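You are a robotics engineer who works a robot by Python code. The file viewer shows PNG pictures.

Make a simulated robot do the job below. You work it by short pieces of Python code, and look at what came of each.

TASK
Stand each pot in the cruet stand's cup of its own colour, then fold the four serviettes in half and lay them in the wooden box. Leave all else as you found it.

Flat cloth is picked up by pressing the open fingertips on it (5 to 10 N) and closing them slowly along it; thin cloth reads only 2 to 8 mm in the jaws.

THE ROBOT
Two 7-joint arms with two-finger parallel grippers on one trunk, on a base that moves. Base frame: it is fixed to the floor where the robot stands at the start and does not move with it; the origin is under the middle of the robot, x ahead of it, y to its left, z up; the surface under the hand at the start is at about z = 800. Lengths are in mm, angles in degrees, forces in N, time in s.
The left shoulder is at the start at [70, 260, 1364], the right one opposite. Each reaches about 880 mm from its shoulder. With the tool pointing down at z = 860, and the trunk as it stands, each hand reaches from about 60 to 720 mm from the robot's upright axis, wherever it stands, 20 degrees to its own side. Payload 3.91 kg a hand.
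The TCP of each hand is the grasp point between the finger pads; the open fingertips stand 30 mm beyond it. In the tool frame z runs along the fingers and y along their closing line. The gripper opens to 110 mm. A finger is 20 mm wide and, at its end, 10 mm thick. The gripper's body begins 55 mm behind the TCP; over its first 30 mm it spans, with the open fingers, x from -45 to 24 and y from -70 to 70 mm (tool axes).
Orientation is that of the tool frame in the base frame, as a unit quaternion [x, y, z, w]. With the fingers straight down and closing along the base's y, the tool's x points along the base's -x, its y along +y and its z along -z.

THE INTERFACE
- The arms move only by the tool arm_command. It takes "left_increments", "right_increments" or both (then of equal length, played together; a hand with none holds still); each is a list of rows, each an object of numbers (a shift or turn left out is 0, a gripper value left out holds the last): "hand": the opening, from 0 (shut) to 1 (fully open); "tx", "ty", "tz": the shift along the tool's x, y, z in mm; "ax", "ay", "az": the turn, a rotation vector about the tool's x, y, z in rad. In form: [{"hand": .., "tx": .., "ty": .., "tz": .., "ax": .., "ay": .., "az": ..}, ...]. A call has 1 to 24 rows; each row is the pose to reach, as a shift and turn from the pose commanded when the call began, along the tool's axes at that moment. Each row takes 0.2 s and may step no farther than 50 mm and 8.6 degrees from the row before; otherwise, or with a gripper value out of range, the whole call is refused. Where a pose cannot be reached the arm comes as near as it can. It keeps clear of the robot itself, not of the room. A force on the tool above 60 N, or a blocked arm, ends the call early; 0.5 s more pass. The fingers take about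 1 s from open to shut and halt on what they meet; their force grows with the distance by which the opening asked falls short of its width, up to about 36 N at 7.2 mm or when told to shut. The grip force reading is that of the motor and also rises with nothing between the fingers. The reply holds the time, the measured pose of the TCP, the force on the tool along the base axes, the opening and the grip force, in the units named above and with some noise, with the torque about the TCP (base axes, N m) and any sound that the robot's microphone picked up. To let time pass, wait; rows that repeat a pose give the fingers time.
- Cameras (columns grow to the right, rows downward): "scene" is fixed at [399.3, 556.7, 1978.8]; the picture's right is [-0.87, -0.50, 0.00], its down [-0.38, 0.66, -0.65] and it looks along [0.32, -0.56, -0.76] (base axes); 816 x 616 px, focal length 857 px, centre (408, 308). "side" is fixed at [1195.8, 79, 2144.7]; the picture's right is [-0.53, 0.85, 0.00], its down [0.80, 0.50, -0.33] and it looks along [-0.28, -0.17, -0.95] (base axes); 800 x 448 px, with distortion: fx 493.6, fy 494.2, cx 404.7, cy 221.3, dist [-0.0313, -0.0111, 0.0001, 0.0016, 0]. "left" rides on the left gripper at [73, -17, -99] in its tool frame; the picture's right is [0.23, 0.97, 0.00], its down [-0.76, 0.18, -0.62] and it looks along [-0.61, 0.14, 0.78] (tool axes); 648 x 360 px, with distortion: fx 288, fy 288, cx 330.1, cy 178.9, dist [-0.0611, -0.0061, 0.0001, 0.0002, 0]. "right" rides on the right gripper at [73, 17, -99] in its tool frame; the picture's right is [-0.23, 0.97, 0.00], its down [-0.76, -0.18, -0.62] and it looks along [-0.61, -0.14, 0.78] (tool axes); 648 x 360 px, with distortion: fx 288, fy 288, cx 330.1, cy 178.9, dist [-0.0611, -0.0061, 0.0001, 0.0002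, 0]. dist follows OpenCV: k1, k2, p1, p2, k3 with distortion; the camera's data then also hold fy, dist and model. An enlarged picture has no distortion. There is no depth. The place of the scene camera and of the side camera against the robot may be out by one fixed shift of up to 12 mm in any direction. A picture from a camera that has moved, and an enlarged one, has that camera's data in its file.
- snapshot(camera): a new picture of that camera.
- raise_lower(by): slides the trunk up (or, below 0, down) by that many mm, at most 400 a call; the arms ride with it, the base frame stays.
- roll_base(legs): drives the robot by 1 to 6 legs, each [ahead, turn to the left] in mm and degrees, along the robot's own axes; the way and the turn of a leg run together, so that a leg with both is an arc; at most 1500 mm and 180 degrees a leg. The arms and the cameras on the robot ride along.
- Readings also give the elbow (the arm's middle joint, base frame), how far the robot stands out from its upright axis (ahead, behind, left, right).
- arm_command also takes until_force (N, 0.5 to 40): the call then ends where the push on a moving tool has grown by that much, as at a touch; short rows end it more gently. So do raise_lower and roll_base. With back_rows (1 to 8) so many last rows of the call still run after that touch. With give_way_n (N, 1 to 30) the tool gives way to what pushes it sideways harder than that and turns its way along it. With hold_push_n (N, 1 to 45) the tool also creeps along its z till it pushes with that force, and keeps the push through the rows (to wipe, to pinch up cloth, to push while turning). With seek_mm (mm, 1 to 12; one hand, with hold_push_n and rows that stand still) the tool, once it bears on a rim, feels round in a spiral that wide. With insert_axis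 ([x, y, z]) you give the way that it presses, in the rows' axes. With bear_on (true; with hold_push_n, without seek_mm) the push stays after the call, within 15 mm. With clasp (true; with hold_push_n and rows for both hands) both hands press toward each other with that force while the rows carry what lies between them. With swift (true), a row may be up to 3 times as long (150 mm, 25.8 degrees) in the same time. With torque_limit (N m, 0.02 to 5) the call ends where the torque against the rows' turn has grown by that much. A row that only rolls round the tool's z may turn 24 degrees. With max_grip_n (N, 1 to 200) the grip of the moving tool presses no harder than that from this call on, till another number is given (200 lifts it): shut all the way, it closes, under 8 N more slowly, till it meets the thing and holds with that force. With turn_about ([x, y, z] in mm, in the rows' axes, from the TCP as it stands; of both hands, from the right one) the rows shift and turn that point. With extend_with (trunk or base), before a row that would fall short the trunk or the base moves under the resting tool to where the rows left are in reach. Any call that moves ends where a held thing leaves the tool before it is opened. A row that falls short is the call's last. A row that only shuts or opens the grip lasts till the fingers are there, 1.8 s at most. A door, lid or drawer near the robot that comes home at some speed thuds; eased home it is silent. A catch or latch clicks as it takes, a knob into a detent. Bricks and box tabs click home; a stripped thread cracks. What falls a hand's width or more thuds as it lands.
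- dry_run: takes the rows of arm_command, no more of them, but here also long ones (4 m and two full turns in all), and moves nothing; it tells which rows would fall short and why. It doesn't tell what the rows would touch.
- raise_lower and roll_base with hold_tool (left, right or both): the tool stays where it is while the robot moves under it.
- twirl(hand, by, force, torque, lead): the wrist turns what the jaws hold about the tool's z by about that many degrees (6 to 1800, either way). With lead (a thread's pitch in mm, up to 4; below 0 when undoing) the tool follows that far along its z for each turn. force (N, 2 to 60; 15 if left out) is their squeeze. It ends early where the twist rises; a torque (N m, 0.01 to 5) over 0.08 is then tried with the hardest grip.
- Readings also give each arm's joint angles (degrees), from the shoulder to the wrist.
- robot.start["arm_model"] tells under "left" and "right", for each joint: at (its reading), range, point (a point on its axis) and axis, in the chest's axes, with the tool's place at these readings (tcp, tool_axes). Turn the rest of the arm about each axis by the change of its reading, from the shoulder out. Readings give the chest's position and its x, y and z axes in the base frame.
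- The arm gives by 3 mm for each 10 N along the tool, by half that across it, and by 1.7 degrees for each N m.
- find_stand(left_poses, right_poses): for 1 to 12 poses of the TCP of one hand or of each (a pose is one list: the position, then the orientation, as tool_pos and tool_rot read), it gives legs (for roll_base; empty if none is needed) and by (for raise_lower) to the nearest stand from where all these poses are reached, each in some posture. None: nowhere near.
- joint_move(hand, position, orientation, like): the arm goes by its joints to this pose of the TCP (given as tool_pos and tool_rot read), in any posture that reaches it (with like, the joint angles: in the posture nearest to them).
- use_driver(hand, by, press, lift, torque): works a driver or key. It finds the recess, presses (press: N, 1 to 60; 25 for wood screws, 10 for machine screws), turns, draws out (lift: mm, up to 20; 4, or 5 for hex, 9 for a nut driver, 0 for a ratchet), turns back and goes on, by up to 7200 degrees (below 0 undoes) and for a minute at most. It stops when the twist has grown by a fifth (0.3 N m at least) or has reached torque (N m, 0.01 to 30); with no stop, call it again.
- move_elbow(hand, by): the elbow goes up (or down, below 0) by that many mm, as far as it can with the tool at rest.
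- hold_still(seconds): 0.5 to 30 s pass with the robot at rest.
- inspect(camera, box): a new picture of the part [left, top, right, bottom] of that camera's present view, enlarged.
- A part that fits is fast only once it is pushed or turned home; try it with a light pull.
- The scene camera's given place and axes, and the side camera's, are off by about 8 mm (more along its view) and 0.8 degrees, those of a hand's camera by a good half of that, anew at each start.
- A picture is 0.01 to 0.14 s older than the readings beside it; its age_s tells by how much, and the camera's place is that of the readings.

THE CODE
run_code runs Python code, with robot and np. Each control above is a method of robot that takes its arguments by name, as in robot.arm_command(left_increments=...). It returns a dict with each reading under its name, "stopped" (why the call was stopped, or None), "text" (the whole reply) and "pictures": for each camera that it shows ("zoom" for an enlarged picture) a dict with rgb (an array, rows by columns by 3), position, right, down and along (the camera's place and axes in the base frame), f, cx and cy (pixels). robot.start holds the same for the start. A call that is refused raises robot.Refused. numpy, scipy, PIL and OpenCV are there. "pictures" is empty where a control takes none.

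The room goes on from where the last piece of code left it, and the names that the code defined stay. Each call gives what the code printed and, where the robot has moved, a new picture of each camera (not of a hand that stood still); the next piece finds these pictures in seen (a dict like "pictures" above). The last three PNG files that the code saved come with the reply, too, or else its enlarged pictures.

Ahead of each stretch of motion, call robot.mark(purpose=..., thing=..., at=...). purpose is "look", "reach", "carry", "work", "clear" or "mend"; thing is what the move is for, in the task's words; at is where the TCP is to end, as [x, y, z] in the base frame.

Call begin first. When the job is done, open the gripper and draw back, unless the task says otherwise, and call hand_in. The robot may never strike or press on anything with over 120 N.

Request:
begin()

```text
The code runs in /workdir/runs/start0.
t: 0.0
left_tool_pos: [615.9, 116.6, 1001.9]
left_tool_rot: [0.0, 1.0, 0.0, 0.0]
left_contact_force: [0.0, 0.0, 0.0]
left_moment: [0.0, 0.0, 0.0]
left_finger_gap: 110.1
left_grasp_force: 0.0
left_joint angles: [39.3, -11.3, -5.5, 73.1, -12.8, -114.0, 23.1]
left_elbow: [329.0, 183.0, 1097.0]
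right_tool_pos: [529.7, -294.6, 1042.5]
right_tool_rot: [0.0, 1.0, 0.0, 0.0]
right_contact_force: [0.0, 0.0, 0.0]
right_moment: [0.0, 0.0, 0.0]
right_finger_gap: 110.1
right_grasp_force: 0.1
right_joint angles: [85.7, 38.9, -94.0, 95.6, -83.7, -4.0, 146.6]
right_elbow: [383.0, -474.0, 1337.9]
trunk travel left (down, up): [-874.0, 66.0]
robot x, y, heading: [-1.7, -1.2, -0.0]
stands out: [670.0, 280.0, 330.0, 540.0]
chest position: [0.3, -0.2, 1363.7]
chest axes: [[1.0, 0.0, -0.0002], [0.0, 1.0, 0.0001], [0.0002, -0.0001, 1.0]]
at 0 s; pictures: scene, right, left, side
```

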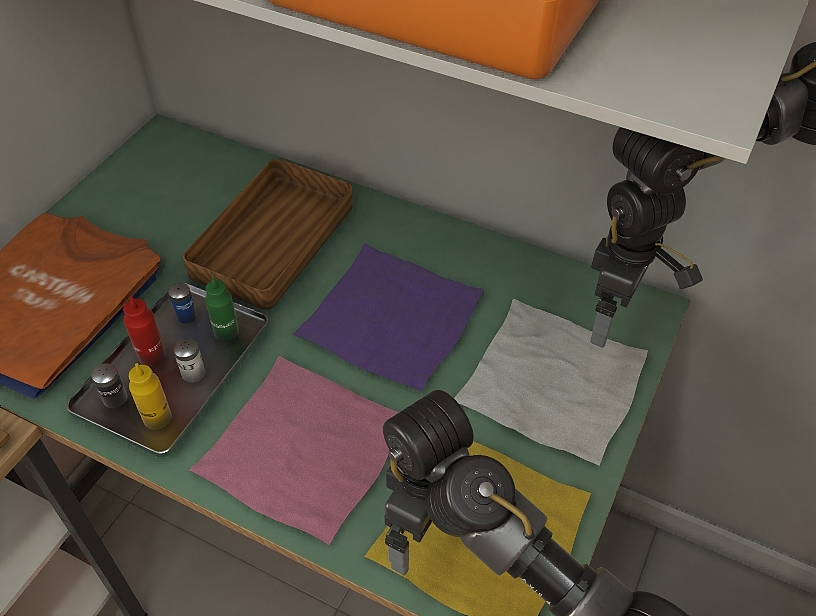

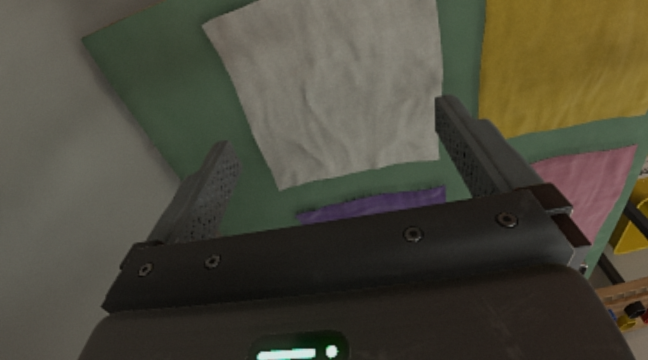

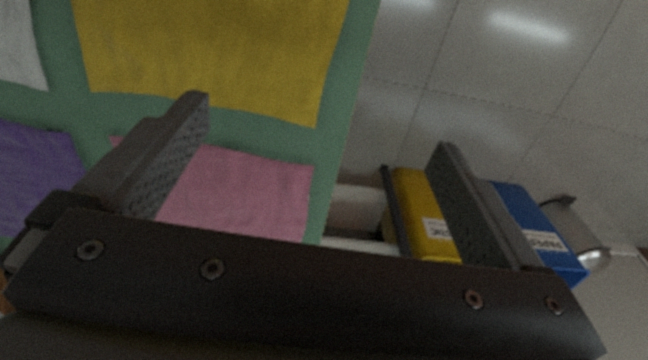

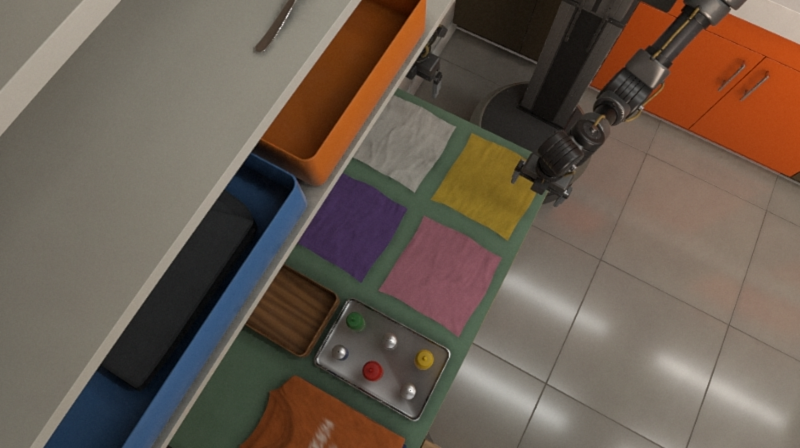

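```python
from PIL import Image
print(robot.start.keys())
for k,v in robot.start.items():
    if k not in ('pictures','text'): print(k, v)
for c,p in robot.start['pictures'].items():
    print(c,{k:v for k,v in p.items() if k!='rgb'})
r=robot.inspect(camera='scene',box=[50,250,290,470])
r=robot.inspect(camera='side',box=[290,280,470,440])
r=robot.inspect(camera='scene',box=[0,380,240,616])
```

```text
dict_keys(['stopped', 'text', 't', 'left_tool_pos', 'left_tool_rot', 'left_contact_force', 'left_moment', 'left_finger_gap', 'left_grasp_force', 'left_joint angles', 'left_elbow', 'right_tool_pos', 'right_tool_rot', 'right_contact_force', 'right_moment', 'right_finger_gap', 'right_grasp_force', 'right_joint angles', 'right_elbow', 'trunk travel left (down, up)', 'robot x, y, heading', 'stands out', 'chest position', 'chest axes', 'pictures', 'arm_model'])
stopped None
t 0.0
left_tool_pos [615.9, 116.6, 1001.9]
left_tool_rot [0.0, 1.0, 0.0, 0.0]
left_contact_force [0.0, 0.0, 0.0]
left_moment [0.0, 0.0, 0.0]
left_finger_gap 110.1
left_grasp_force 0.0
left_joint angles [39.3, -11.3, -5.5, 73.1, -12.8, -114.0, 23.1]
left_elbow [329.0, 183.0, 1097.0]
right_tool_pos [529.7, -294.6, 1042.5]
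right_tool_rot [0.0, 1.0, 0.0, 0.0]
right_contact_force [0.0, 0.0, 0.0]
right_moment [0.0, 0.0, 0.0]
right_finger_gap 110.1
right_grasp_force 0.1
right_joint angles [85.7, 38.9, -94.0, 95.6, -83.7, -4.0, 146.6]
right_elbow [383.0, -474.0, 1337.9]
trunk travel left (down, up) [-874.0, 66.0]
robot x, y, heading [-1.7, -1.2, -0.0]
stands out [670.0, 280.0, 330.0, 540.0]
chest position [0.3, -0.2, 1363.7]
chest axes [[1.0, 0.0, -0.0002], [0.0, 1.0, 0.0001], [0.0002, -0.0001, 1.0]]
arm_model {'left': {'at': [39.33, -11.27, -5.46, 73.09, -12.76, -114.02, 23.08], 'range': [[-66.0, 170.0], [-23.0, 147.0], [-147.0, 147.0], [2.0, 144.0], [-84.0, 84.0], [-115.0, 115.0], [-172.0, 172.0]], 'point': [[69.7, 188.0, 0.1], [69.7, 260.3, 0.1], [140.3, 238.1, -86.0], [328.5, 183.5, -266.9], [550.4, 144.6, -203.1], [615.5, 116.9, -171.6], [615.5, 116.9, -226.6]], 'axis': [[0.0, -1.0, 0.0001], [0.7734, 0.0001, 0.6339], [-0.6217, 0.1955, 0.7585], [-0.1969, -0.9763, 0.0902], [-0.3743, 0.1599, 0.9134], [-0.3921, -0.9199, 0.0003], [0.0002, 0.0003, 1.0]], 'slides': [False, False, False, False, False, False, False], 'tcp': [615.5, 116.8, -361.6], 'tool_axes': [[-1.0, 0.0002, 0.0002], [0.0002, 1.0, -0.0003], [-0.0002, -0.0003, -1.0]]}, 'right': {'at': [85.68, 38.9, -94.03, 95.62, -83.67, -4.02, 146.65], 'range': [[-66.0, 170.0], [-23.0, 147.0], [-147.0, 147.0], [2.0, 144.0], [-84.0, 84.0], [-115.0, 115.0], [-172.0, 172.0]], 'point': [[69.7, -187.6, 0.1], [69.7, -260.0, 0.1], [157.8, -331.3, -6.5], [382.6, -473.5, -25.6], [533.8, -297.0, -53.5], [529.3, -294.1, -130.8], [529.3, -294.1, -185.8]], 'axis': [[0.0, -1.0, 0.0001], [-0.0751, -0.0001, -0.9972], [0.776, -0.628, -0.0583], [0.1189, 0.0549, 0.9914], [0.833, -0.5489, -0.0695], [0.5502, 0.835, -0.001], [-0.0001, -0.0011, -1.0]], 'slides': [False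, False, False, False, False, False, False], 'tcp': [529.2, -294.3, -320.8], 'tool_axes': [[-1.0, 0.0005, 0.0001], [0.0005, 1.0, -0.0011], [-0.0001, -0.0011, -1.0]]}}
scene {'position': array([ 399.3,  556.7, 1978.8]), 'right': array([-0.8681, -0.4964,  0.    ]), 'down': array([-0.3774,  0.6599, -0.6497]), 'along': array([ 0.3226, -0.564 , -0.7602]), 'f': 857.4, 'cx': 408.0, 'cy': 308.0, 'age_s': 0.128}
right {'position': array([ 456.4, -277.1, 1142.1]), 'right': array([ 0.2282,  0.9736, -0.0022]), 'down': array([ 0.7622, -0.1772,  0.6227]), 'along': array([ 0.6058, -0.1438, -0.7825]), 'f': 288.0, 'cx': 330.1, 'cy': 178.9, 'fy': 288.0, 'dist': array([-0.0611, -0.0061,  0.0001,  0.0002,  0.    ]), 'model': 'radial', 'age_s': 0.11}
left {'position': array([ 543.4,  100.1, 1100.5]), 'right': array([-2.268e-01,  9.740e-01, -9.000e-04]), 'down': array([0.7625, 0.1781, 0.622 ]), 'along': array([ 0.6059,  0.1404, -0.783 ]), 'f': 288.0, 'cx': 330.1, 'cy': 178.9, 'fy': 288.0, 'dist': array([-0.0611, -0.0061,  0.0001,  0.0002,  0.    ]), 'model': 'radial', 'age_s': 0.122}
side {'position': array([1195.8,   79. , 2144.7]), 'right': array([-0.5266,  0.8501,  0.    ]), 'down': array([ 0.8039,  0.498 , -0.3251]), 'along': array([-0.2763, -0.1712, -0.9457]), 'f': 493.6, 'cx': 404.7, 'cy': 221.3, 'fy': 494.2, 'dist': array([-0.0313, -0.0111,  0.0001,  0.0016,  0.    ]), 'model': 'radial', 'age_s': 0.112}
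at 0 s; pictures: 002_zoom.png, 003_zoom.png, 004_zoom.png
```

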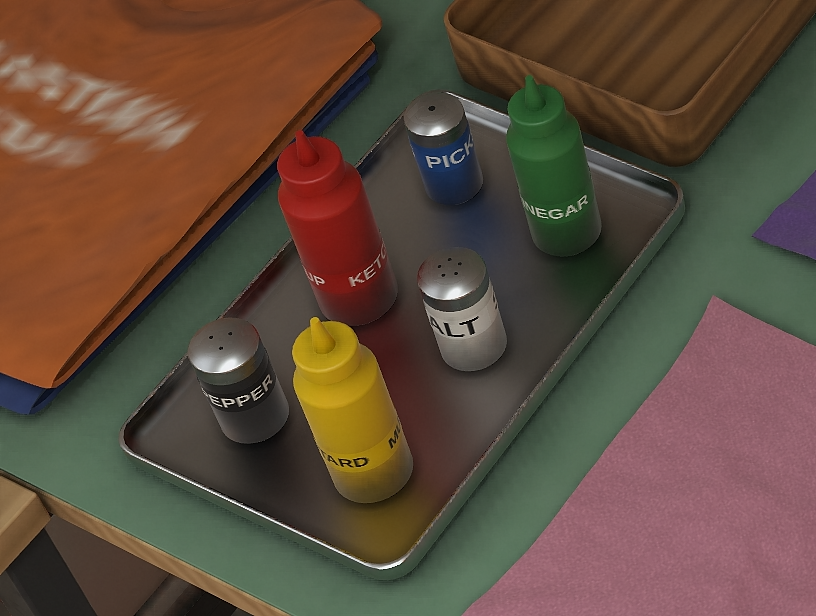

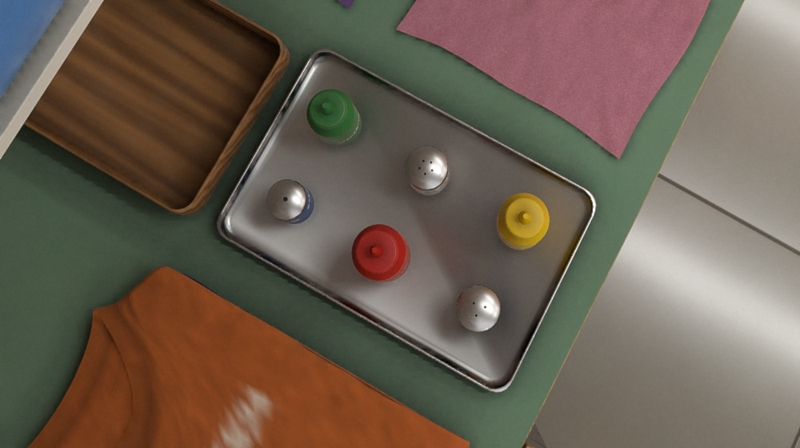

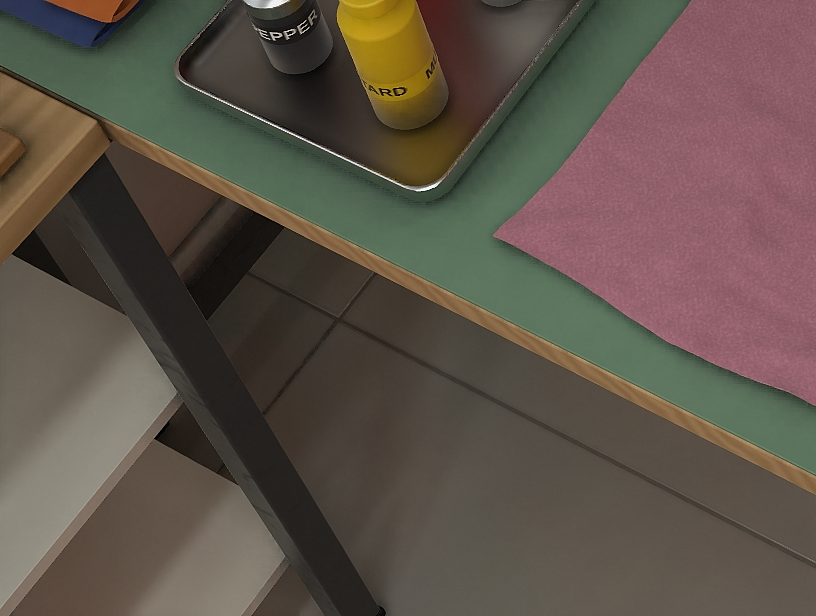

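```python
r=robot.inspect(camera='right',box=[548,160,648,360])
r=robot.inspect(camera='left',box=[380,120,648,360])
r=robot.inspect(camera='side',box=[400,0,800,448])
```

```text
at 0 s; pictures: 005_zoom.png, 006_zoom.png, 007_zoom.png
```

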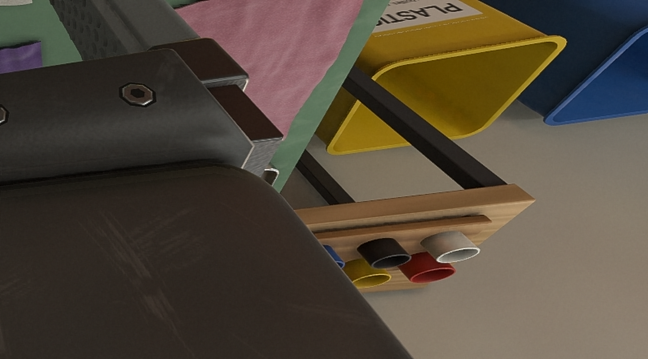

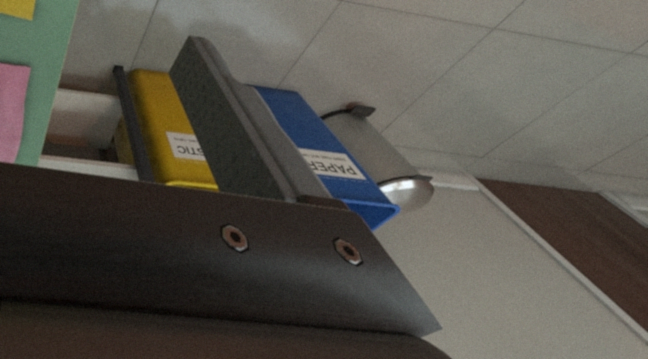

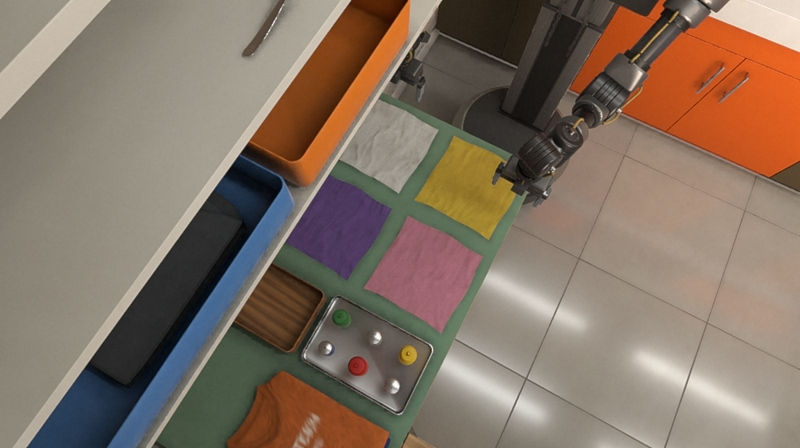

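```python
import cv2
from scipy.spatial.transform import Rotation as Rot
np.set_printoptions(precision=1,suppress=True)
def ray(p,u,v):
    fx=p['f']; fy=p.get('fy',fx)
    if 'dist' in p and p['dist'] is not None and np.any(np.array(p['dist'])!=0):
        K=np.array([[fx,0,p['cx']],[0,fy,p['cy']],[0,0,1.]])
        x,y=cv2.undistortPointsIter(np.array([[[u,v]]],float),K,np.array(p['dist'],float),None,None,(3,100,1e-9))[0,0]
    else:
        x,y=(u-p['cx'])/fx,(v-p['cy'])/fy
    d=x*np.array(p['right'])+y*np.array(p['down'])+np.array(p['along'])
    return np.array(p['position'],float),d/np.linalg.norm(d)
def bp(p,u,v,z):
    o,d=ray(p,u,v); return o+d*(z-o[2])/d[2]
def proj(p,X):
    X=np.array(X,float)-np.array(p['position'])
    x,y,z=X@np.array(p['right']),X@np.array(p['down']),X@np.array(p['along'])
    x/=z;y/=z
    if 'dist' in p and p['dist'] is not None:
        k1,k2,p1,p2,k3=p['dist']; r2=x*x+y*y; s=1+k1*r2+k2*r2*r2+k3*r2**3
        x,y=x*s+2*p1*x*y+p2*(r2+2*x*x), y*s+p1*(r2+2*y*y)+2*p2*x*y
    return np.array([p['f']*x+p['cx'],p.get('fy',p['f'])*y+p['cy']])
def tri(*obs):
    A=np.zeros((3,3));b=np.zeros(3);R=[]
    for p,u,v in obs:
        o,d=ray(p,u,v);M=np.eye(3)-np.outer(d,d);A+=M;b+=M@o;R.append((o,M))
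    X=np.linalg.solve(A,b)
    return X,np.array([np.linalg.norm(M@(X-o)) for o,M in R])
P0=robot.start['pictures']
S=P0['scene'];D=P0['side']
for n,(u,v) in dict(tabl_near_right=(690,298),tab_far_right=(158,114),tab_leftedge=(40,428),tab_leftedge2=(405,612),near_edge=(592,560),
   pink1=(280,357),pink2=(191,470),pink3=(331,544),purple1=(365,244),purple2=(484,289),purple3=(423,390),purple4=(295,335),
   white1=(513,299),white2=(648,350),white3=(600,464),white4=(456,399),yel1=(590,492),yel2=(365,556)).items():
    print(n,bp(S,u,v,800))
print('side')
for n,(u,v) in dict(pink1=(379,290),pink2=(459,335),pink3=(501,258),pink4=(424,216),purple1=(362,281),purple3=(406,208),white3=(456,126),white4=(415,191),yel1=(471,133),yel2=(508,239),yel3=(433,197),tabcorner=(551,188)).items():
    print(n,bp(D,u,v,800))
print(tri((S,280,357),(D,379,290)),tri((S,191,470),(D,459,335)),tri((S,331,544),(D,501,258)),tri((S,423,390),(D,406,208)),tri((S,600,464),(D,456,126)),tri((S,365,556),(D,508,239)),sep='\n')
z=robot.inspect(camera='right',box=[600,270,648,340])['pictures']['zoom']
print({k:v for k,v in z.items() if k!='rgb'})
```

```text
tabl_near_right [ 464.3 -594.4  800. ]
tab_far_right [1670.2 -536.3  800. ]
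tab_leftedge [1289.   198.6  800. ]
tab_leftedge2 [627.6 166.  800. ]
near_edge [430.8 -33.9 800. ]
pink1 [1036.  -111.8  800. ]
pink2 [1028.1  137.9  800. ]
pink3 [771.7 132.7 800. ]
purple1 [1052.4 -417.8  800. ]
purple2 [ 800.8 -427.4  800. ]
purple3 [ 788.2 -173.8  800. ]
purple4 [1041.2 -164.8  800. ]
white1 [ 743.9 -431.7  800. ]
white2 [ 490.3 -441.4  800. ]
white3 [ 479.2 -188.2  800. ]
white4 [ 731.9 -185.1  800. ]
yel1 [ 474.4 -134.8  800. ]
yel2 [718.8 123.7 800. ]
side
pink1 [1009.9 -119.5  800. ]
pink2 [999.5 127.9 800. ]
pink3 [753. 123. 800.]
pink4 [ 759.8 -125.5  800. ]
purple1 [1013.6 -173.   800. ]
purple3 [ 766.2 -182.7  800. ]
white3 [ 455.2 -193.6  800. ]
white4 [ 706.9 -188.3  800. ]
yel1 [ 452.1 -142.3  800. ]
yel2 [693.3 113.6 800. ]
yel3 [ 695.3 -133.5  800. ]
tabcorner [487.  148.2 800. ]
(array([1018.7, -107.3,  824.5]), array([9.9, 9.9]))
(array([1009. ,  136.9,  825.6]), array([11.5, 11.5]))
(array([762.9, 130. , 814.8]), array([8.9, 8.9]))
(array([ 778.1, -171.1,  819.1]), array([9.3, 9.3]))
(array([ 473.7, -182.2,  822.5]), array([8.1, 8.1]))
(array([707.8, 122.1, 822. ]), array([10.8, 10.8]))
{'position': array([ 456.4, -277.1, 1142.1]), 'right': array([ 0.2,  1. , -0. ]), 'down': array([ 0.8, -0.2,  0.6]), 'along': array([ 0.6, -0.1, -0.8]), 'f': 1110.2, 'cx': -970.4, 'cy': -380.6, 'age_s': 0.11}
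at 0 s; pictures: 008_zoom.png
```

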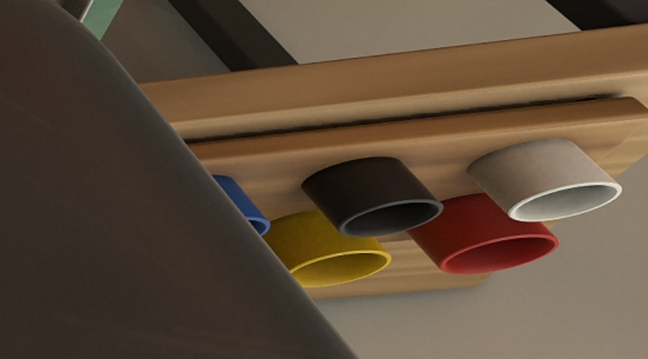

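```python
np.set_printoptions(precision=3,suppress=True)
def plane(p,a,b):
    o,d1=ray(p,*a);_,d2=ray(p,*b);n=np.cross(d1,d2);n/=np.linalg.norm(n);return o,n
o,n=plane(D,(421,50),(175,440))
for uv in [(250,8),(500,85),(748,150)]:
    o2,d=ray(S,*uv);t=(o-o2)@n/(d@n);print('shelf',o2+t*d)
Z=z
for nme,uv in dict(white=(566,201),black=(391,218),red=(498,255),yellow=(337,268),tabfront1=(140,84),tabfront2=(640,25),board=(640,100)).items():
    print(nme,[bp(Z,*uv,h) for h in (800,850)])
za=robot.inspect(camera='scene',box=[350,470,470,590])['pictures']['zoom']
zb=robot.inspect(camera='scene',box=[550,250,670,370])['pictures']['zoom']
zc=robot.inspect(camera='side',box=[490,140,610,220])['pictures']['zoom']
for zz,nm in((za,'left'),(zb,'right'),(zc,'left')):
    T=np.array(robot.start[nm+'_tool_pos'])
    print([proj(zz,T+np.array([0,s*60,-30])) for s in(1,-1)])
```

```text
shelf [1038.071 -174.358 1424.99 ]
shelf [ 712.617 -197.78  1413.373]
shelf [ 440.992 -211.331 1421.371]
white [array([1440.177,  550.148,  800.   ]), array([1296.392,  429.241,  850.   ])]
black [array([1443.311,  449.459,  800.   ]), array([1299.068,  343.268,  850.   ])]
red [array([1528.379,  554.387,  800.   ]), array([1371.702,  432.86 ,  850.   ])]
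yellow [array([1528.119,  453.074,  800.   ]), array([1371.48 ,  346.355,  850.   ])]
tabfront1 [array([1208.997,  216.242,  800.   ]), array([1099.   ,  144.137,  850.   ])]
tabfront2 [array([1201.206,  460.621,  800.   ]), array([1092.348,  352.798,  850.   ])]
board [array([1296.04 ,  512.814,  800.   ]), array([1173.322,  397.363,  850.   ])]
[array([400.431, 516.979]), array([634.917, 123.355])]
[array([377.438, 500.742]), array([527.819, 220.028])]
[array([440.421, 375.257]), array([206.17 , 247.381])]
at 0 s; pictures: 009_zoom.png, 010_zoom.png, 011_zoom.png
```

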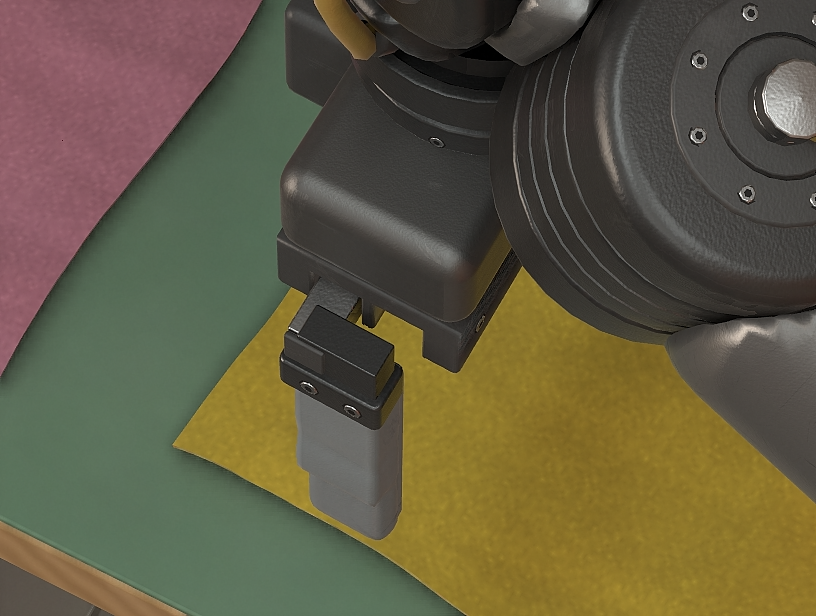

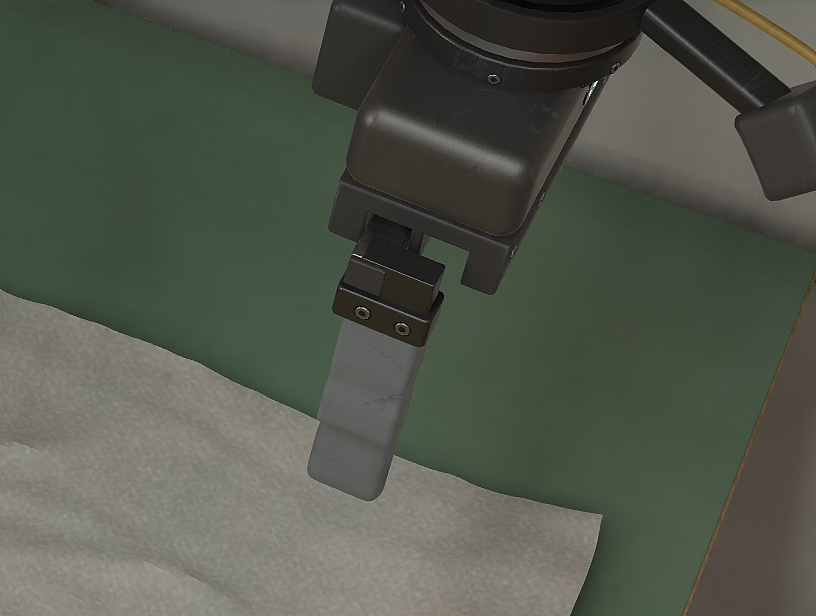

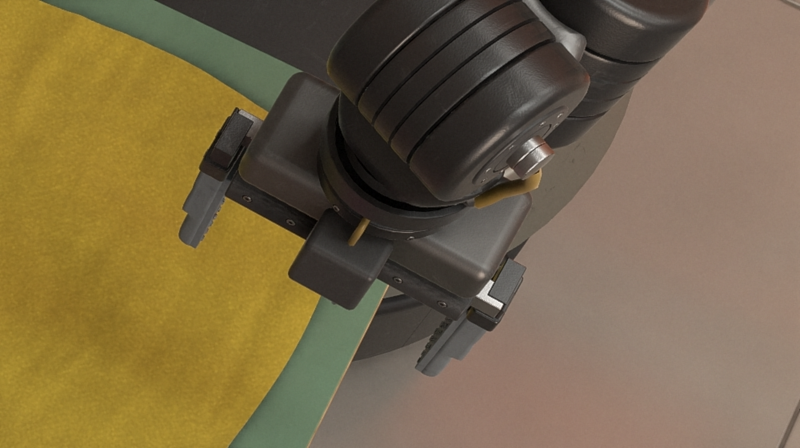

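```python
from PIL import ImageDraw
def zoom(cam,box):
    return robot.inspect(camera=cam,box=[int(b) for b in box])['pictures']['zoom']
def save(img,name):
    (img if isinstance(img,Image.Image) else Image.fromarray(np.asarray(img).astype(np.uint8))).save(name)
def z2full(zp,full,u,v):
    o,d=ray(zp,u,v); return proj(full,o+d*1000)
def patch(cam,full,u,v,half=12,out=240):
    H,W=full['rgb'].shape[:2]
    hw=max(half*W/H,W/12);hh=max(half,H/12)
    l=min(max(0,u-hw),W-2*hw);t=min(max(0,v-hh),H-2*hh)
    zp=zoom(cam,[l,t,l+2*hw,t+2*hh])
    # resample into full-picture pixel coords
    g=np.linspace(-half,half,out,endpoint=False)+half/out
    UU,VV=np.meshgrid(u+g,v+g)
    fx=full['f'];fy=full.get('fy',fx)
    if 'dist' in full:
        K=np.array([[fx,0,full['cx']],[0,fy,full['cy']],[0,0,1.]])
        xy=cv2.undistortPointsIter(np.stack([UU,VV],-1).reshape(-1,1,2),K,np.array(full['dist'],float),None,None,(3,50,1e-9)).reshape(out,out,2)
    else: xy=np.stack([(UU-full['cx'])/fx,(VV-full['cy'])/fy],-1)
    mx=(xy[...,0]*zp['f']+zp['cx']).astype(np.float32);my=(xy[...,1]*zp['f']+zp['cy']).astype(np.float32)
    im=cv2.remap(np.ascontiguousarray(zp['rgb']),mx,my,cv2.INTER_LINEAR)
    return im
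def montage(items,name,half=12,out=240,cols=5,gain=1.3):
    rows=(len(items)+cols-1)//cols
    M=Image.new('RGB',(cols*out,rows*out))
    for i,(lab,cam,full,u,v) in enumerate(items):
        im=Image.fromarray(np.clip(patch(cam,full,u,v,half,out)*gain,0,255).astype(np.uint8));d=ImageDraw.Draw(im)
        c=out/2
        for a,b in(((c-14,c),(c-4,c)),((c+4,c),(c+14,c)),((c,c-14),(c,c-4)),((c,c+4),(c,c+14))): d.line([a,b],fill=(0,255,255))
        d.text((3,3),f'{lab} {cam} {u:.1f},{v:.1f}',fill=(255,255,255));d.rectangle([0,0,out-1,out-1],outline=(0,0,0))
        M.paste(im,((i%cols)*out,(i//cols)*out))
    M.save(name)
L=P0['left'];R_=P0['right']
obs={'pink1':{'scene':(280,357),'side':(379,290)},
'pink2':{'scene':(191,470),'side':(459,335)},
'pink3':{'scene':(331,544),'side':(501,258),'left':(314,166),'right':(637,146)},
'pink4':{'side':(424,216),'left':(110,136)},
'purple3':{'scene':(423,390),'side':(406,208),'left':(68,132),'right':(445,186)},
'purple4':{'scene':(295,335),'side':(362,281)},
'purple2':{'scene':(484,289),'right':(296,212)},
'white1':{'scene':(513,299),'right':(280,190)},
'white2':{'scene':(648,350),'right':(202,26)},
'white3':{'scene':(600,464),'side':(456,126)},
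'white4':{'scene':(456,399),'side':(415,191),'left':(48,90),'right':(439,159)},
'yel1':{'scene':(590,492),'side':(471,133)},
'yel2':{'scene':(365,556),'side':(508,239),'left':(316,128)},
'yel3':{'side':(433,197),'left':(91,92)},
'tabc':{'scene':(690,298),'right':(82,39)}}
items=[(k,c,P0[c],*uv) for k,o in obs.items() for c,uv in o.items()]
montage(items[:20],'m1.png');montage(items[20:],'m2.png')
```

```text
at 0 s; pictures: m1.png, m2.png
```

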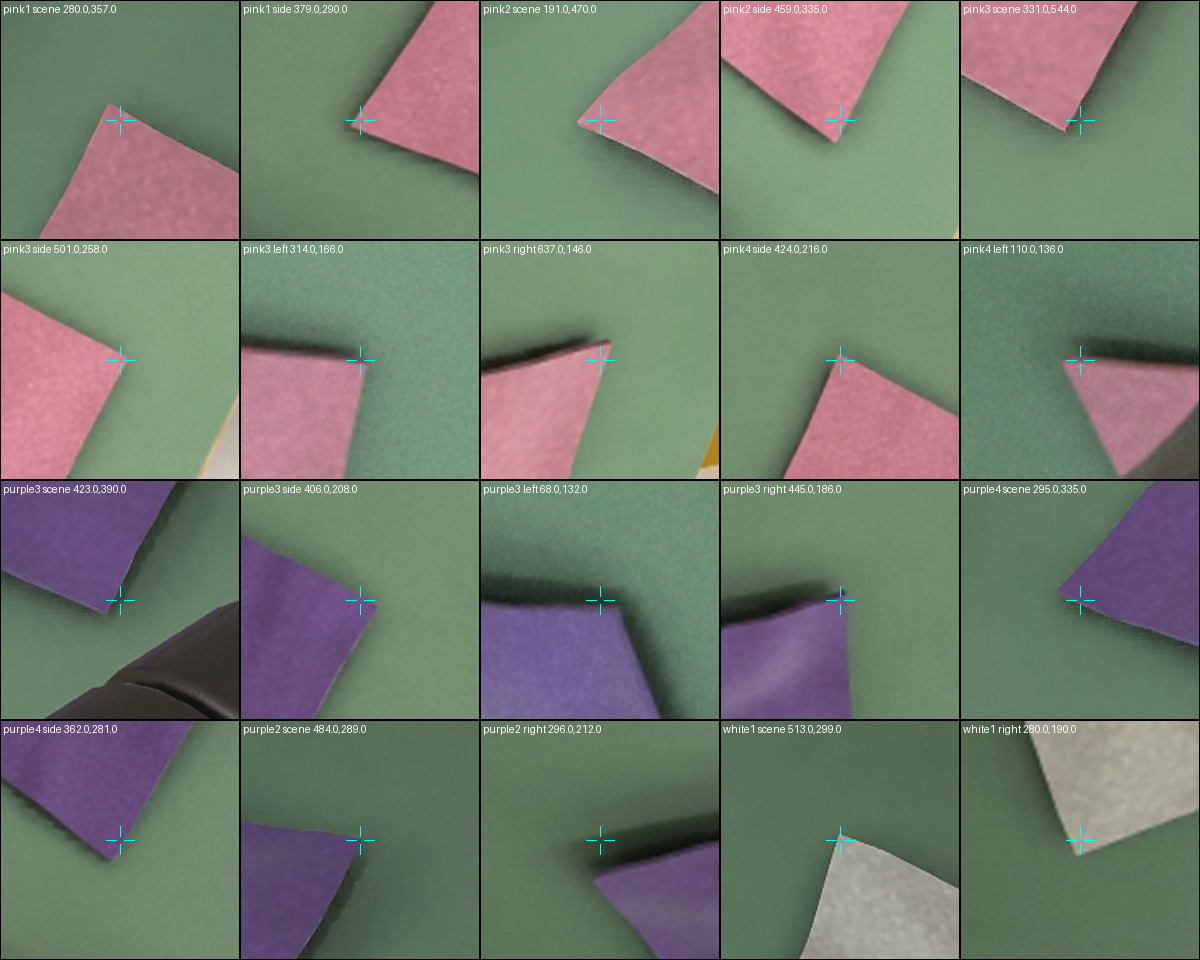

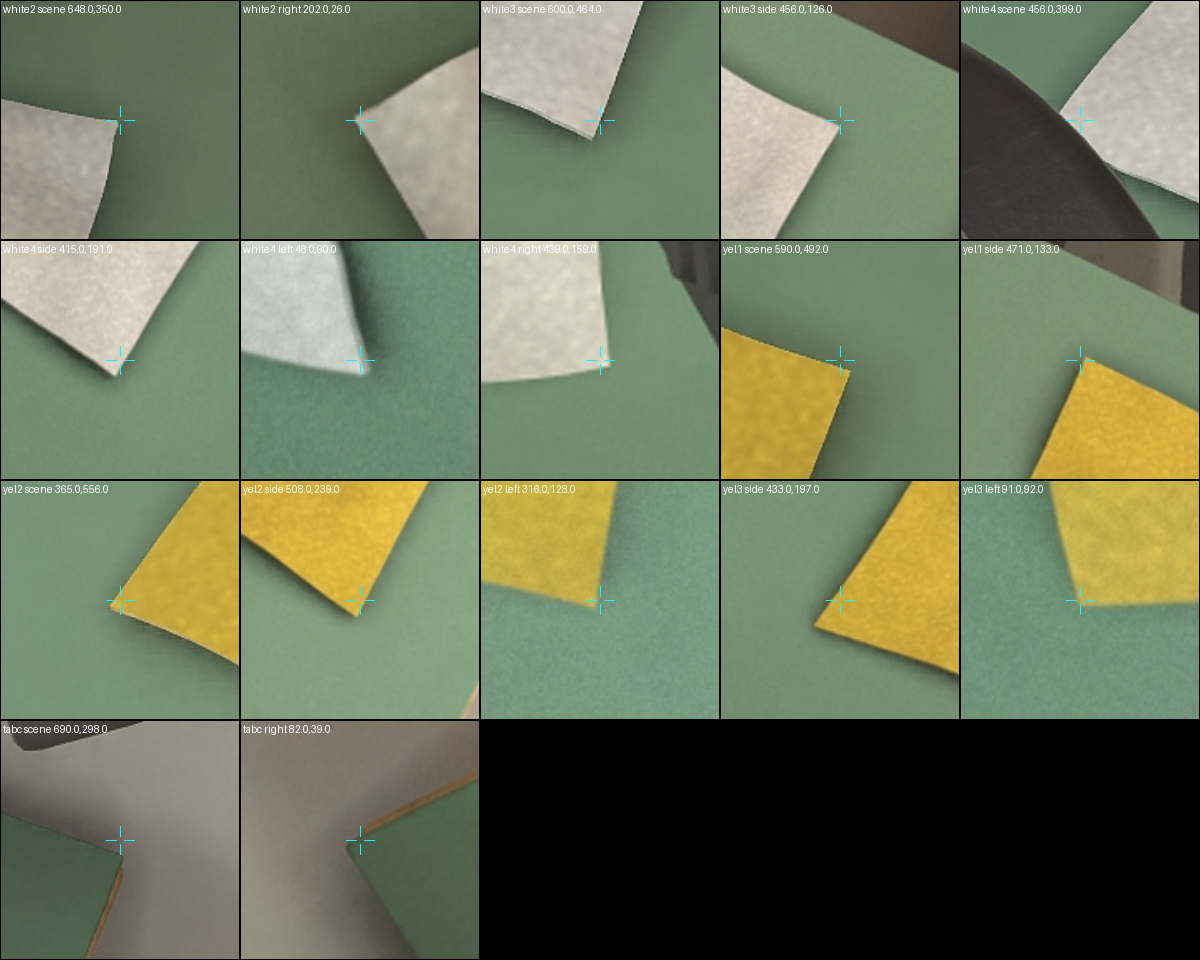

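```python
cor={'pink1':{'scene':(-12,-17),'side':(-10,5)},'pink2':{'scene':(-23,2),'side':(-4,22)},
'pink3':{'scene':(-15,11),'side':(8,-2),'left':(6,0),'right':(10,-17)},'pink4':{'side':(0,-7),'left':(-19,-1)},
'purple3':{'scene':(-14,13),'side':(17,5),'left':(18,4),'right':(6,-7)},'purple4':{'scene':(-23,-8),'side':(-8,21)},
'purple2':{'scene':(0,-2),'right':(-7,38)},'white1':{'scene':(0,-6),'right':(-2,15)},'white2':{'scene':(-3,2),'right':(-5,0)},
'white3':{'scene':(-7,18),'side':(0,6)},'white4':{'side':(-5,16),'left':(10,14),'right':(10,6)},'yel1':{'scene':(10,11),'side':(5,-3)},
'yel2':{'scene':(-11,6),'side':(-3,17),'left':(-3,7)},'yel3':{'side':(-26,26),'left':(0,6)},'tabc':{'scene':(3,13),'right':(-14,7)}}
OBS=[]
for k,o in cor.items():
    for c,d in o.items():
        OBS.append((k,c,{kk:vv for kk,vv in P0[c].items() if kk!='rgb'},obs[k][c][0]+d[0]/10,obs[k][c][1]+d[1]/10))
def toolR(st,h): return Rot.from_quat(st[h+'_tool_rot']).as_matrix()
items=[]
M=Image.new('RGB',(1000,1000))
for i,h in enumerate(('left','right')):
    T=np.array(robot.start[h+'_tool_pos']);Rm=toolR(robot.start,h)
    for j,s in enumerate((1,-1)):
        c=proj(P0[h],T+Rm@np.array([0,s*60,25]))
        im=Image.fromarray(np.clip(patch(h,P0[h],c[0],c[1],25,500)*1.8,0,255).astype(np.uint8));d=ImageDraw.Draw(im)
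        for x in(-10,10):
            pts=[(proj(P0[h],T+Rm@np.array(q))-c)*10+250 for q in([x,s*55,10],[x,s*55,30],[x,s*65,30],[x,s*65,10])]
            d.line([tuple(q) for q in pts],fill=(0,255,255))
        pts=[(proj(P0[h],T+Rm@np.array(q))-c)*10+250 for q in([-10,s*55,30],[10,s*55,30])];d.line([tuple(q) for q in pts],fill=(0,255,255))
        M.paste(im,(j*500,i*500));print(h,s,c)
M.save('f.png')
```

```text
left 1 [439.73  163.881]
left -1 [206.408 117.064]
right 1 [452.154 117.759]
right -1 [221.146 164.017]
at 0 s; pictures: f.png
```

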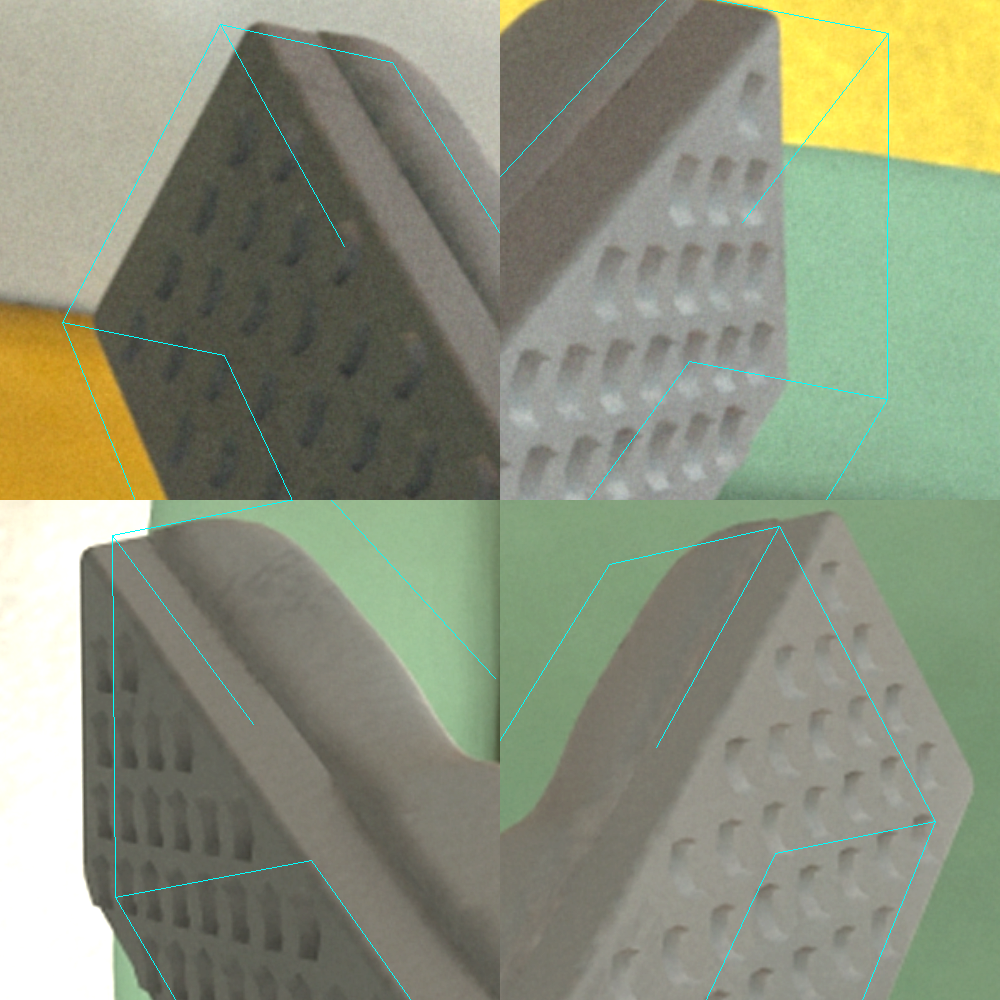

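```python
from scipy.optimize import least_squares
CAMS=['scene','side','left','right']
def strip(p): return {k:v for k,v in p.items() if k!='rgb'}
def applyc(p,c):
    q=dict(p);B=np.array([p['right'],p['down'],p['along']],float).T
    u,_,vt=np.linalg.svd(B);B=u@vt
    q['position']=np.array(p['position'],float)+B@c[:3]
    B2=B@Rot.from_rotvec(np.radians(c[3:6])).as_matrix()
    q['right'],q['down'],q['along']=B2.T
    return q
KNOWN=[]  # cam, pic, X, u, v, sigma
for h,s,c,a,b in(('left',1,(439.73,163.88),(255,17),(93,320)),('left',-1,(206.41,117.06),(280,12),(290,388)),('right',1,(452.15,117.76),(80,48),(85,390)),('right',-1,(221.15,164.02),(336,9),(476,285))):
    T=np.array(robot.start[h+'_tool_pos']);Rm=toolR(robot.start,h)
    for x,q in((10,a),(-10,b)):
        KNOWN.append((h,strip(P0[h]),T+Rm@np.array([x,s*55,30]),c[0]+(q[0]-250)/10,c[1]+(q[1]-250)/10,0.8))
TL=np.array(robot.start['left_tool_pos']);TR=np.array(robot.start['right_tool_pos'])
KNOWN+=[('scene',strip(za),TL+[0,62,-29],352,522,8),('scene',strip(zb),TR+[0,62,-29],344,486,8),('side',strip(zc),TL+[0,60,-29],427,368,7),('side',strip(zc),TL+[0,-60,-29],189,240,7)]
CAL={c:np.zeros(6) for c in CAMS};PTS={}
FLAT=set(cor)-{'tabc'}
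def bundle(extra=None):
    names=sorted({o[0] for o in OBS})
    x0=np.concatenate([CAL[c] for c in CAMS]+[[800,0,0]]+[PTS[n] if n in PTS else tri(*[(applyc(o[2],CAL[o[1]]),o[3],o[4]) for o in OBS if o[0]==n])[0] for n in names])
    def f(x):
        C={c:x[6*i:6*i+6] for i,c in enumerate(CAMS)};X={n:x[27+3*i:30+3*i] for i,n in enumerate(names)};r=[]
        for c in CAMS:
            sg=[7,7,10,.5,.5,.5] if c in('scene','side') else [2.5,2.5,3.5,.3,.3,.3]
            r+=list(C[c]/sg)
        for o in OBS:
            n,c,p,u,v=o[:5];sg=o[5] if len(o)>5 else (0.35 if c in('scene','side') else 0.7)
            r+=list((proj(applyc(p,C[c]),X[n])-[u,v])/sg)
        for c,p,Xk,u,v,sg in KNOWN: r+=list((proj(applyc(p,C[c]),Xk)-[u,v])/sg)
        for n in FLAT: r.append((X[n][2]-x[24]-2.5)/1.2)
        r.append((X['tabc'][2]-x[24])/1.5)
        r+=[x[25],x[26]]
        if extra: r+=list(extra(X,x[24]))
        return np.array(r)
    s=least_squares(f,x0,loss='soft_l1',f_scale=2)
    for i,c in enumerate(CAMS): CAL[c]=s.x[6*i:6*i+6]
    for i,n in enumerate(names): PTS[n]=s.x[27+3*i:30+3*i]
    print('rms',np.sqrt(np.mean(s.fun**2)),'max',np.abs(s.fun).max(),'table z',s.x[24]);print(CAL)
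    return s
s=bundle()
for n,v in PTS.items(): print(n,v)
def C(cam,p): return applyc(p,CAL[cam])
Sc,Dc=C('scene',S),C('side',D)
zs=C('scene',zoom('scene',[50,250,290,470]));zd=C('side',zoom('side',[290,280,470,440]))
for n,a,b in(('red',(301,131),(375,251)),('yellow',(315,319),(525,217)),('green',(529,75),(327,107)),('blue',(431,108),(285,200)),('white',(450,267),(427,167)),('black',(221,340),(479,308))):
    print(n,tri((zs,*a),(zd,*b)))
for n,a,b in(('tray1',(122,440),(503,389)),('tray2',(392,572),(595,200)),('tray3',(683,190),(320,50)),('boxc1',(688,115),(286,45)),('boxc2',(448,18),(180,210))):
    print(n,tri((zs,*a),(zd,*b)))
print('sidetable',tri((Sc,39,428),(Dc,428,440)))
for uv in((600,85),(800,178),(460,30),(550,62)): print('floor',bp(Dc,*uv,0))
r=robot.inspect(camera='side',box=[440,0,660,170])
r=robot.inspect(camera='scene',box=[170,140,370,320])
```

```text
rms 0.5576330508679782 max 2.384857357421178 table z 802.6726673770365
{'scene': array([ 7.103, -1.325, 19.999, -0.421,  0.256, -0.053]), 'side': array([ 2.504, -1.558,  8.227, -0.42 ,  0.145, -0.119]), 'left': array([ 1.151, -1.259,  8.347, -0.203,  0.068,  0.277]), 'right': array([-0.735,  1.735, -6.503,  0.02 ,  0.042, -0.306])}
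pink1 [1016.193 -110.436  805.347]
pink2 [1008.432  137.421  805.701]
pink3 [756.956 131.928 804.349]
pink4 [ 765.156 -116.295  805.976]
purple2 [ 782.209 -416.028  806.108]
purple3 [ 771.602 -166.46   804.783]
purple4 [1022.571 -160.365  804.441]
tabc [ 451.647 -580.655  802.65 ]
white1 [ 727.277 -423.023  804.74 ]
white2 [ 478.97  -430.048  805.612]
white3 [ 468.27  -180.973  805.095]
white4 [ 719.573 -175.717  805.149]
yel1 [ 461.896 -130.94   805.465]
yel2 [704.812 122.681 805.163]
yel3 [ 713.062 -125.168  804.516]
red (array([1199.768,   -4.197,  956.591]), array([1.17, 1.17]))
yellow (array([1110.844,   87.679,  949.988]), array([0.674, 0.674]))
green (array([1122.007, -104.931,  948.721]), array([1.522, 1.522]))
blue (array([1206.742, -100.981,  877.238]), array([0.233, 0.233]))
white (array([1115.774,   -8.513,  883.07 ]), array([0.471, 0.471]))
black (array([1192.948,   94.107,  882.945]), array([0.156, 0.156]))
tray1 (array([1239.872,  148.859,  819.624]), array([0.574, 0.574]))
tray2 (array([1054.179,  137.121,  814.007]), array([0.057, 0.057]))
tray3 (array([1073.052, -160.532,  817.126]), array([0.691, 0.691]))
boxc1 (array([1087.193, -187.289,  850.538]), array([4.049, 4.049]))
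boxc2 (array([1264.579, -180.467,  852.956]), array([0.288, 0.288]))
sidetable (array([1265.35 ,  196.483,  802.13 ]), array([2.715, 2.715]))
floor [-564.991  162.503    0.   ]
floor [-618.583 1210.75     0.   ]
floor [-480.34  -608.266    0.   ]
floor [-553.124 -115.041    0.   ]
at 0 s; pictures: 054_zoom.png, 055_zoom.png, 056_zoom.png
```

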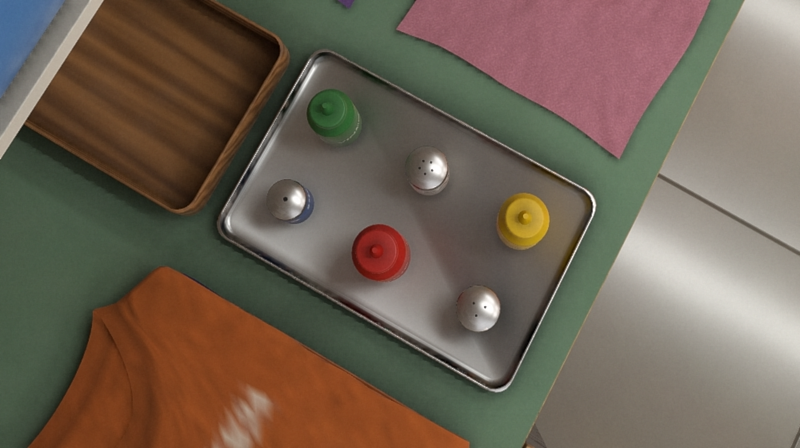

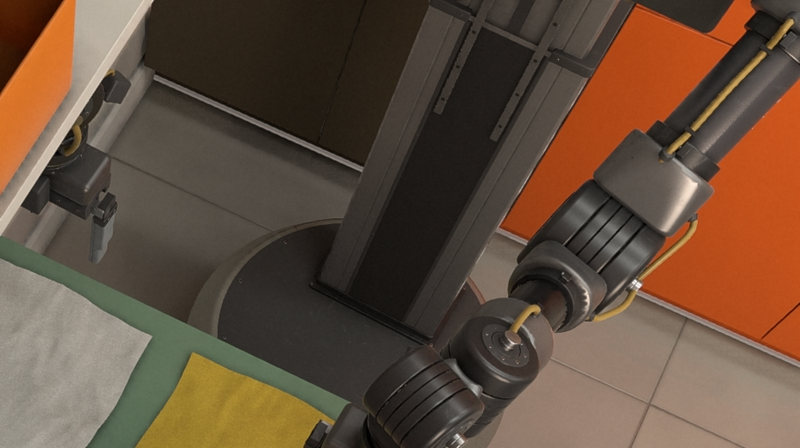

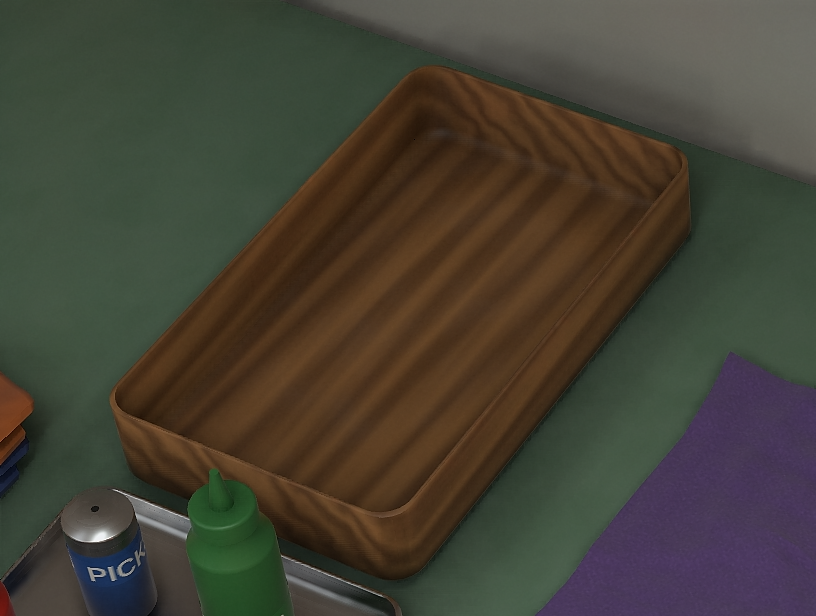

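```python
np.set_printoptions(precision=1,suppress=True)
zb_=C('scene',zoom('scene',[170,140,370,320]))
# rim edge lines of the box
for n,uv in dict(L1=(125,382),L2=(400,84),F1=(455,69),F2=(668,144),R1=(685,170),R2=(418,503),N1=(375,517),N2=(125,421)).items(): print(n,bp(zb_,*uv,852))
print('bottom',bp(zb_,400,578,803),bp(zb_,690,238,803))
Zc=C('right',Z)
for nme,uv in dict(white=(566,201),black=(391,218),red=(498,255),yellow=(337,268)).items(): print(nme,[bp(Zc,*uv,h) for h in (845,855,865)])
for nme,uv in dict(tabfront1=(140,112),tabfront2=(640,58)).items(): print(nme,bp(Zc,*uv,803))
print('board',bp(Sc,8,436,815))
o,n=plane(Dc,(421,50),(175,440))
for uv in [(250,8),(500,85),(748,150)]:
    o2,d=ray(Sc,*uv);t=(o-o2)@n/(d@n);print('shelf top',o2+t*d)
AM=robot.start['arm_model']
def fk(h,q):
    m=AM[h];Rm=np.eye(3);t=np.zeros(3);pts=[];axs=[]
    for i in range(7):
        p=np.array(m['point'][i]);a=np.array(m['axis'][i]);a=a/np.linalg.norm(a)
        pts.append(Rm@p+t);axs.append(Rm@a)
        Ri=Rot.from_rotvec(a*np.radians(q[i]-m['at'][i])).as_matrix()
        t=t+Rm@(p-Ri@p);Rm=Rm@Ri
    return Rm@np.array(m['tcp'])+t,Rm@np.array(m['tool_axes']).T,np.array(pts),np.array(axs)
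def ik(h,pos,Rt,q0,w=0.02,margin=3):
    lo,hi=np.array(AM[h]['range']).T;lo=lo+margin;hi=hi-margin
    q0=np.clip(np.array(q0,float),lo+.01,hi-.01)
    def f(q):
        p,Rm,_,_=fk(h,q);return np.r_[p-pos,Rot.from_matrix(Rt.T@Rm).as_rotvec()*200,w*(q-q0)]
    def J(q):
        p,Rm,pts,axs=fk(h,q);k=np.pi/180
        return np.vstack([np.cross(axs,p-pts).T*k,(Rt.T@axs.T)*200*k,w*np.eye(7)])
    s=least_squares(f,q0,J,bounds=(lo,hi),max_nfev=60)
    return s.x,np.linalg.norm(s.fun[:6])
def Rz(a): return Rot.from_euler('z',a,degrees=True).as_matrix()
RD=np.diag([-1.,1,-1])
def down(yaw,tilt=0):
    # yaw: heading of the hand (camera behind); tilt>0: fingers point forward
    return Rz(yaw)@Rot.from_euler('y',-tilt,degrees=True).as_matrix()@RD
def toch(stand,X,Rt):
    x,y,hd,zc=stand;Rb=Rz(hd);return Rb.T@(np.array(X,float)-[x,y,zc]),Rb.T@Rt
NOM={'left':[20,30,-10,85,0,-80,0],'right':[20,30,-10,85,0,-80,0]}
for h in('left','right'):
    for q in ([0,0,0,90,0,0,0],[20,30,-10,85,0,-80,0],[20,30,10,85,0,80,0]):
        p,Rm,pts,_=fk(h,q);print(h,q,p,Rm[:,2],Rm[:,0],pts[3])
```

```text
L1 [1268.1 -193.3  852. ]
L2 [1282.5 -459.1  852. ]
F1 [1262.7 -485.8  852. ]
F2 [1121.1 -492.4  852. ]
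R1 [1101.2 -478.8  852. ]
R2 [1085.8 -200.4  852. ]
N1 [1099.  -181.9  852. ]
N2 [1250.3 -171.4  852. ]
bottom [1093.9 -186.1  803. ] [1099.  -476.3  803. ]
white [array([1314.1,  452.7,  845. ]), array([1285.7,  428.6,  855. ]), array([1257.3,  404.5,  865. ])]
black [array([1317.9,  364.7,  845. ]), array([1289.4,  343.6,  855. ]), array([1260.9,  322.4,  865. ])]
red [array([1391.2,  456.5,  845. ]), array([1360.3,  432.3,  855. ]), array([1329.4,  408.1,  865. ])]
yellow [array([1392.2,  368.1,  845. ]), array([1361.2,  346.8,  855. ]), array([1330.3,  325.5,  865. ])]
tabfront1 [1242.1  232.7  803. ]
tabfront2 [1235.3  486.1  803. ]
board [1285.3  232.6  815. ]
shelf top [1017.2 -170.5 1417.1]
shelf top [ 699.7 -192.3 1408.2]
shelf top [ 435.1 -204.8 1417.9]
left [0, 0, 0, 90, 0, 0, 0] [ 600.3  260.3 -409.2] [ 1. -0.  0.] [ 0.  0. -1.] [ 100.8  260.3 -378.3]
left [20, 30, -10, 85, 0, -80, 0] [ 592.5  520.  -418.8] [ 0.4  0.5 -0.8] [-0.9  0.2 -0.3] [ 211.5  444.9 -299.9]
left [20, 30, 10, 85, 0, 80, 0] [490.2 444.7 -44.1] [-0.1 -0.4  0.9] [0.9 0.3 0.2] [ 209.6  454.2 -294.8]
right [0, 0, 0, 90, 0, 0, 0] [ 600.4 -260.2 -409.2] [1. 0. 0.] [ 0. -0. -1.] [ 100.9 -260.  -378.3]
right [20, 30, -10, 85, 0, -80, 0] [ 592.5 -519.8 -418.5] [ 0.4 -0.5 -0.8] [-0.9 -0.2 -0.3] [ 211.6 -444.6 -299.8]
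right [20, 30, 10, 85, 0, 80, 0] [ 490.2 -444.5  -43.9] [-0.1  0.4  0.9] [ 0.9 -0.3  0.2] [ 209.7 -453.9 -294.7]
at 0 s; pictures: 057_zoom.png
```

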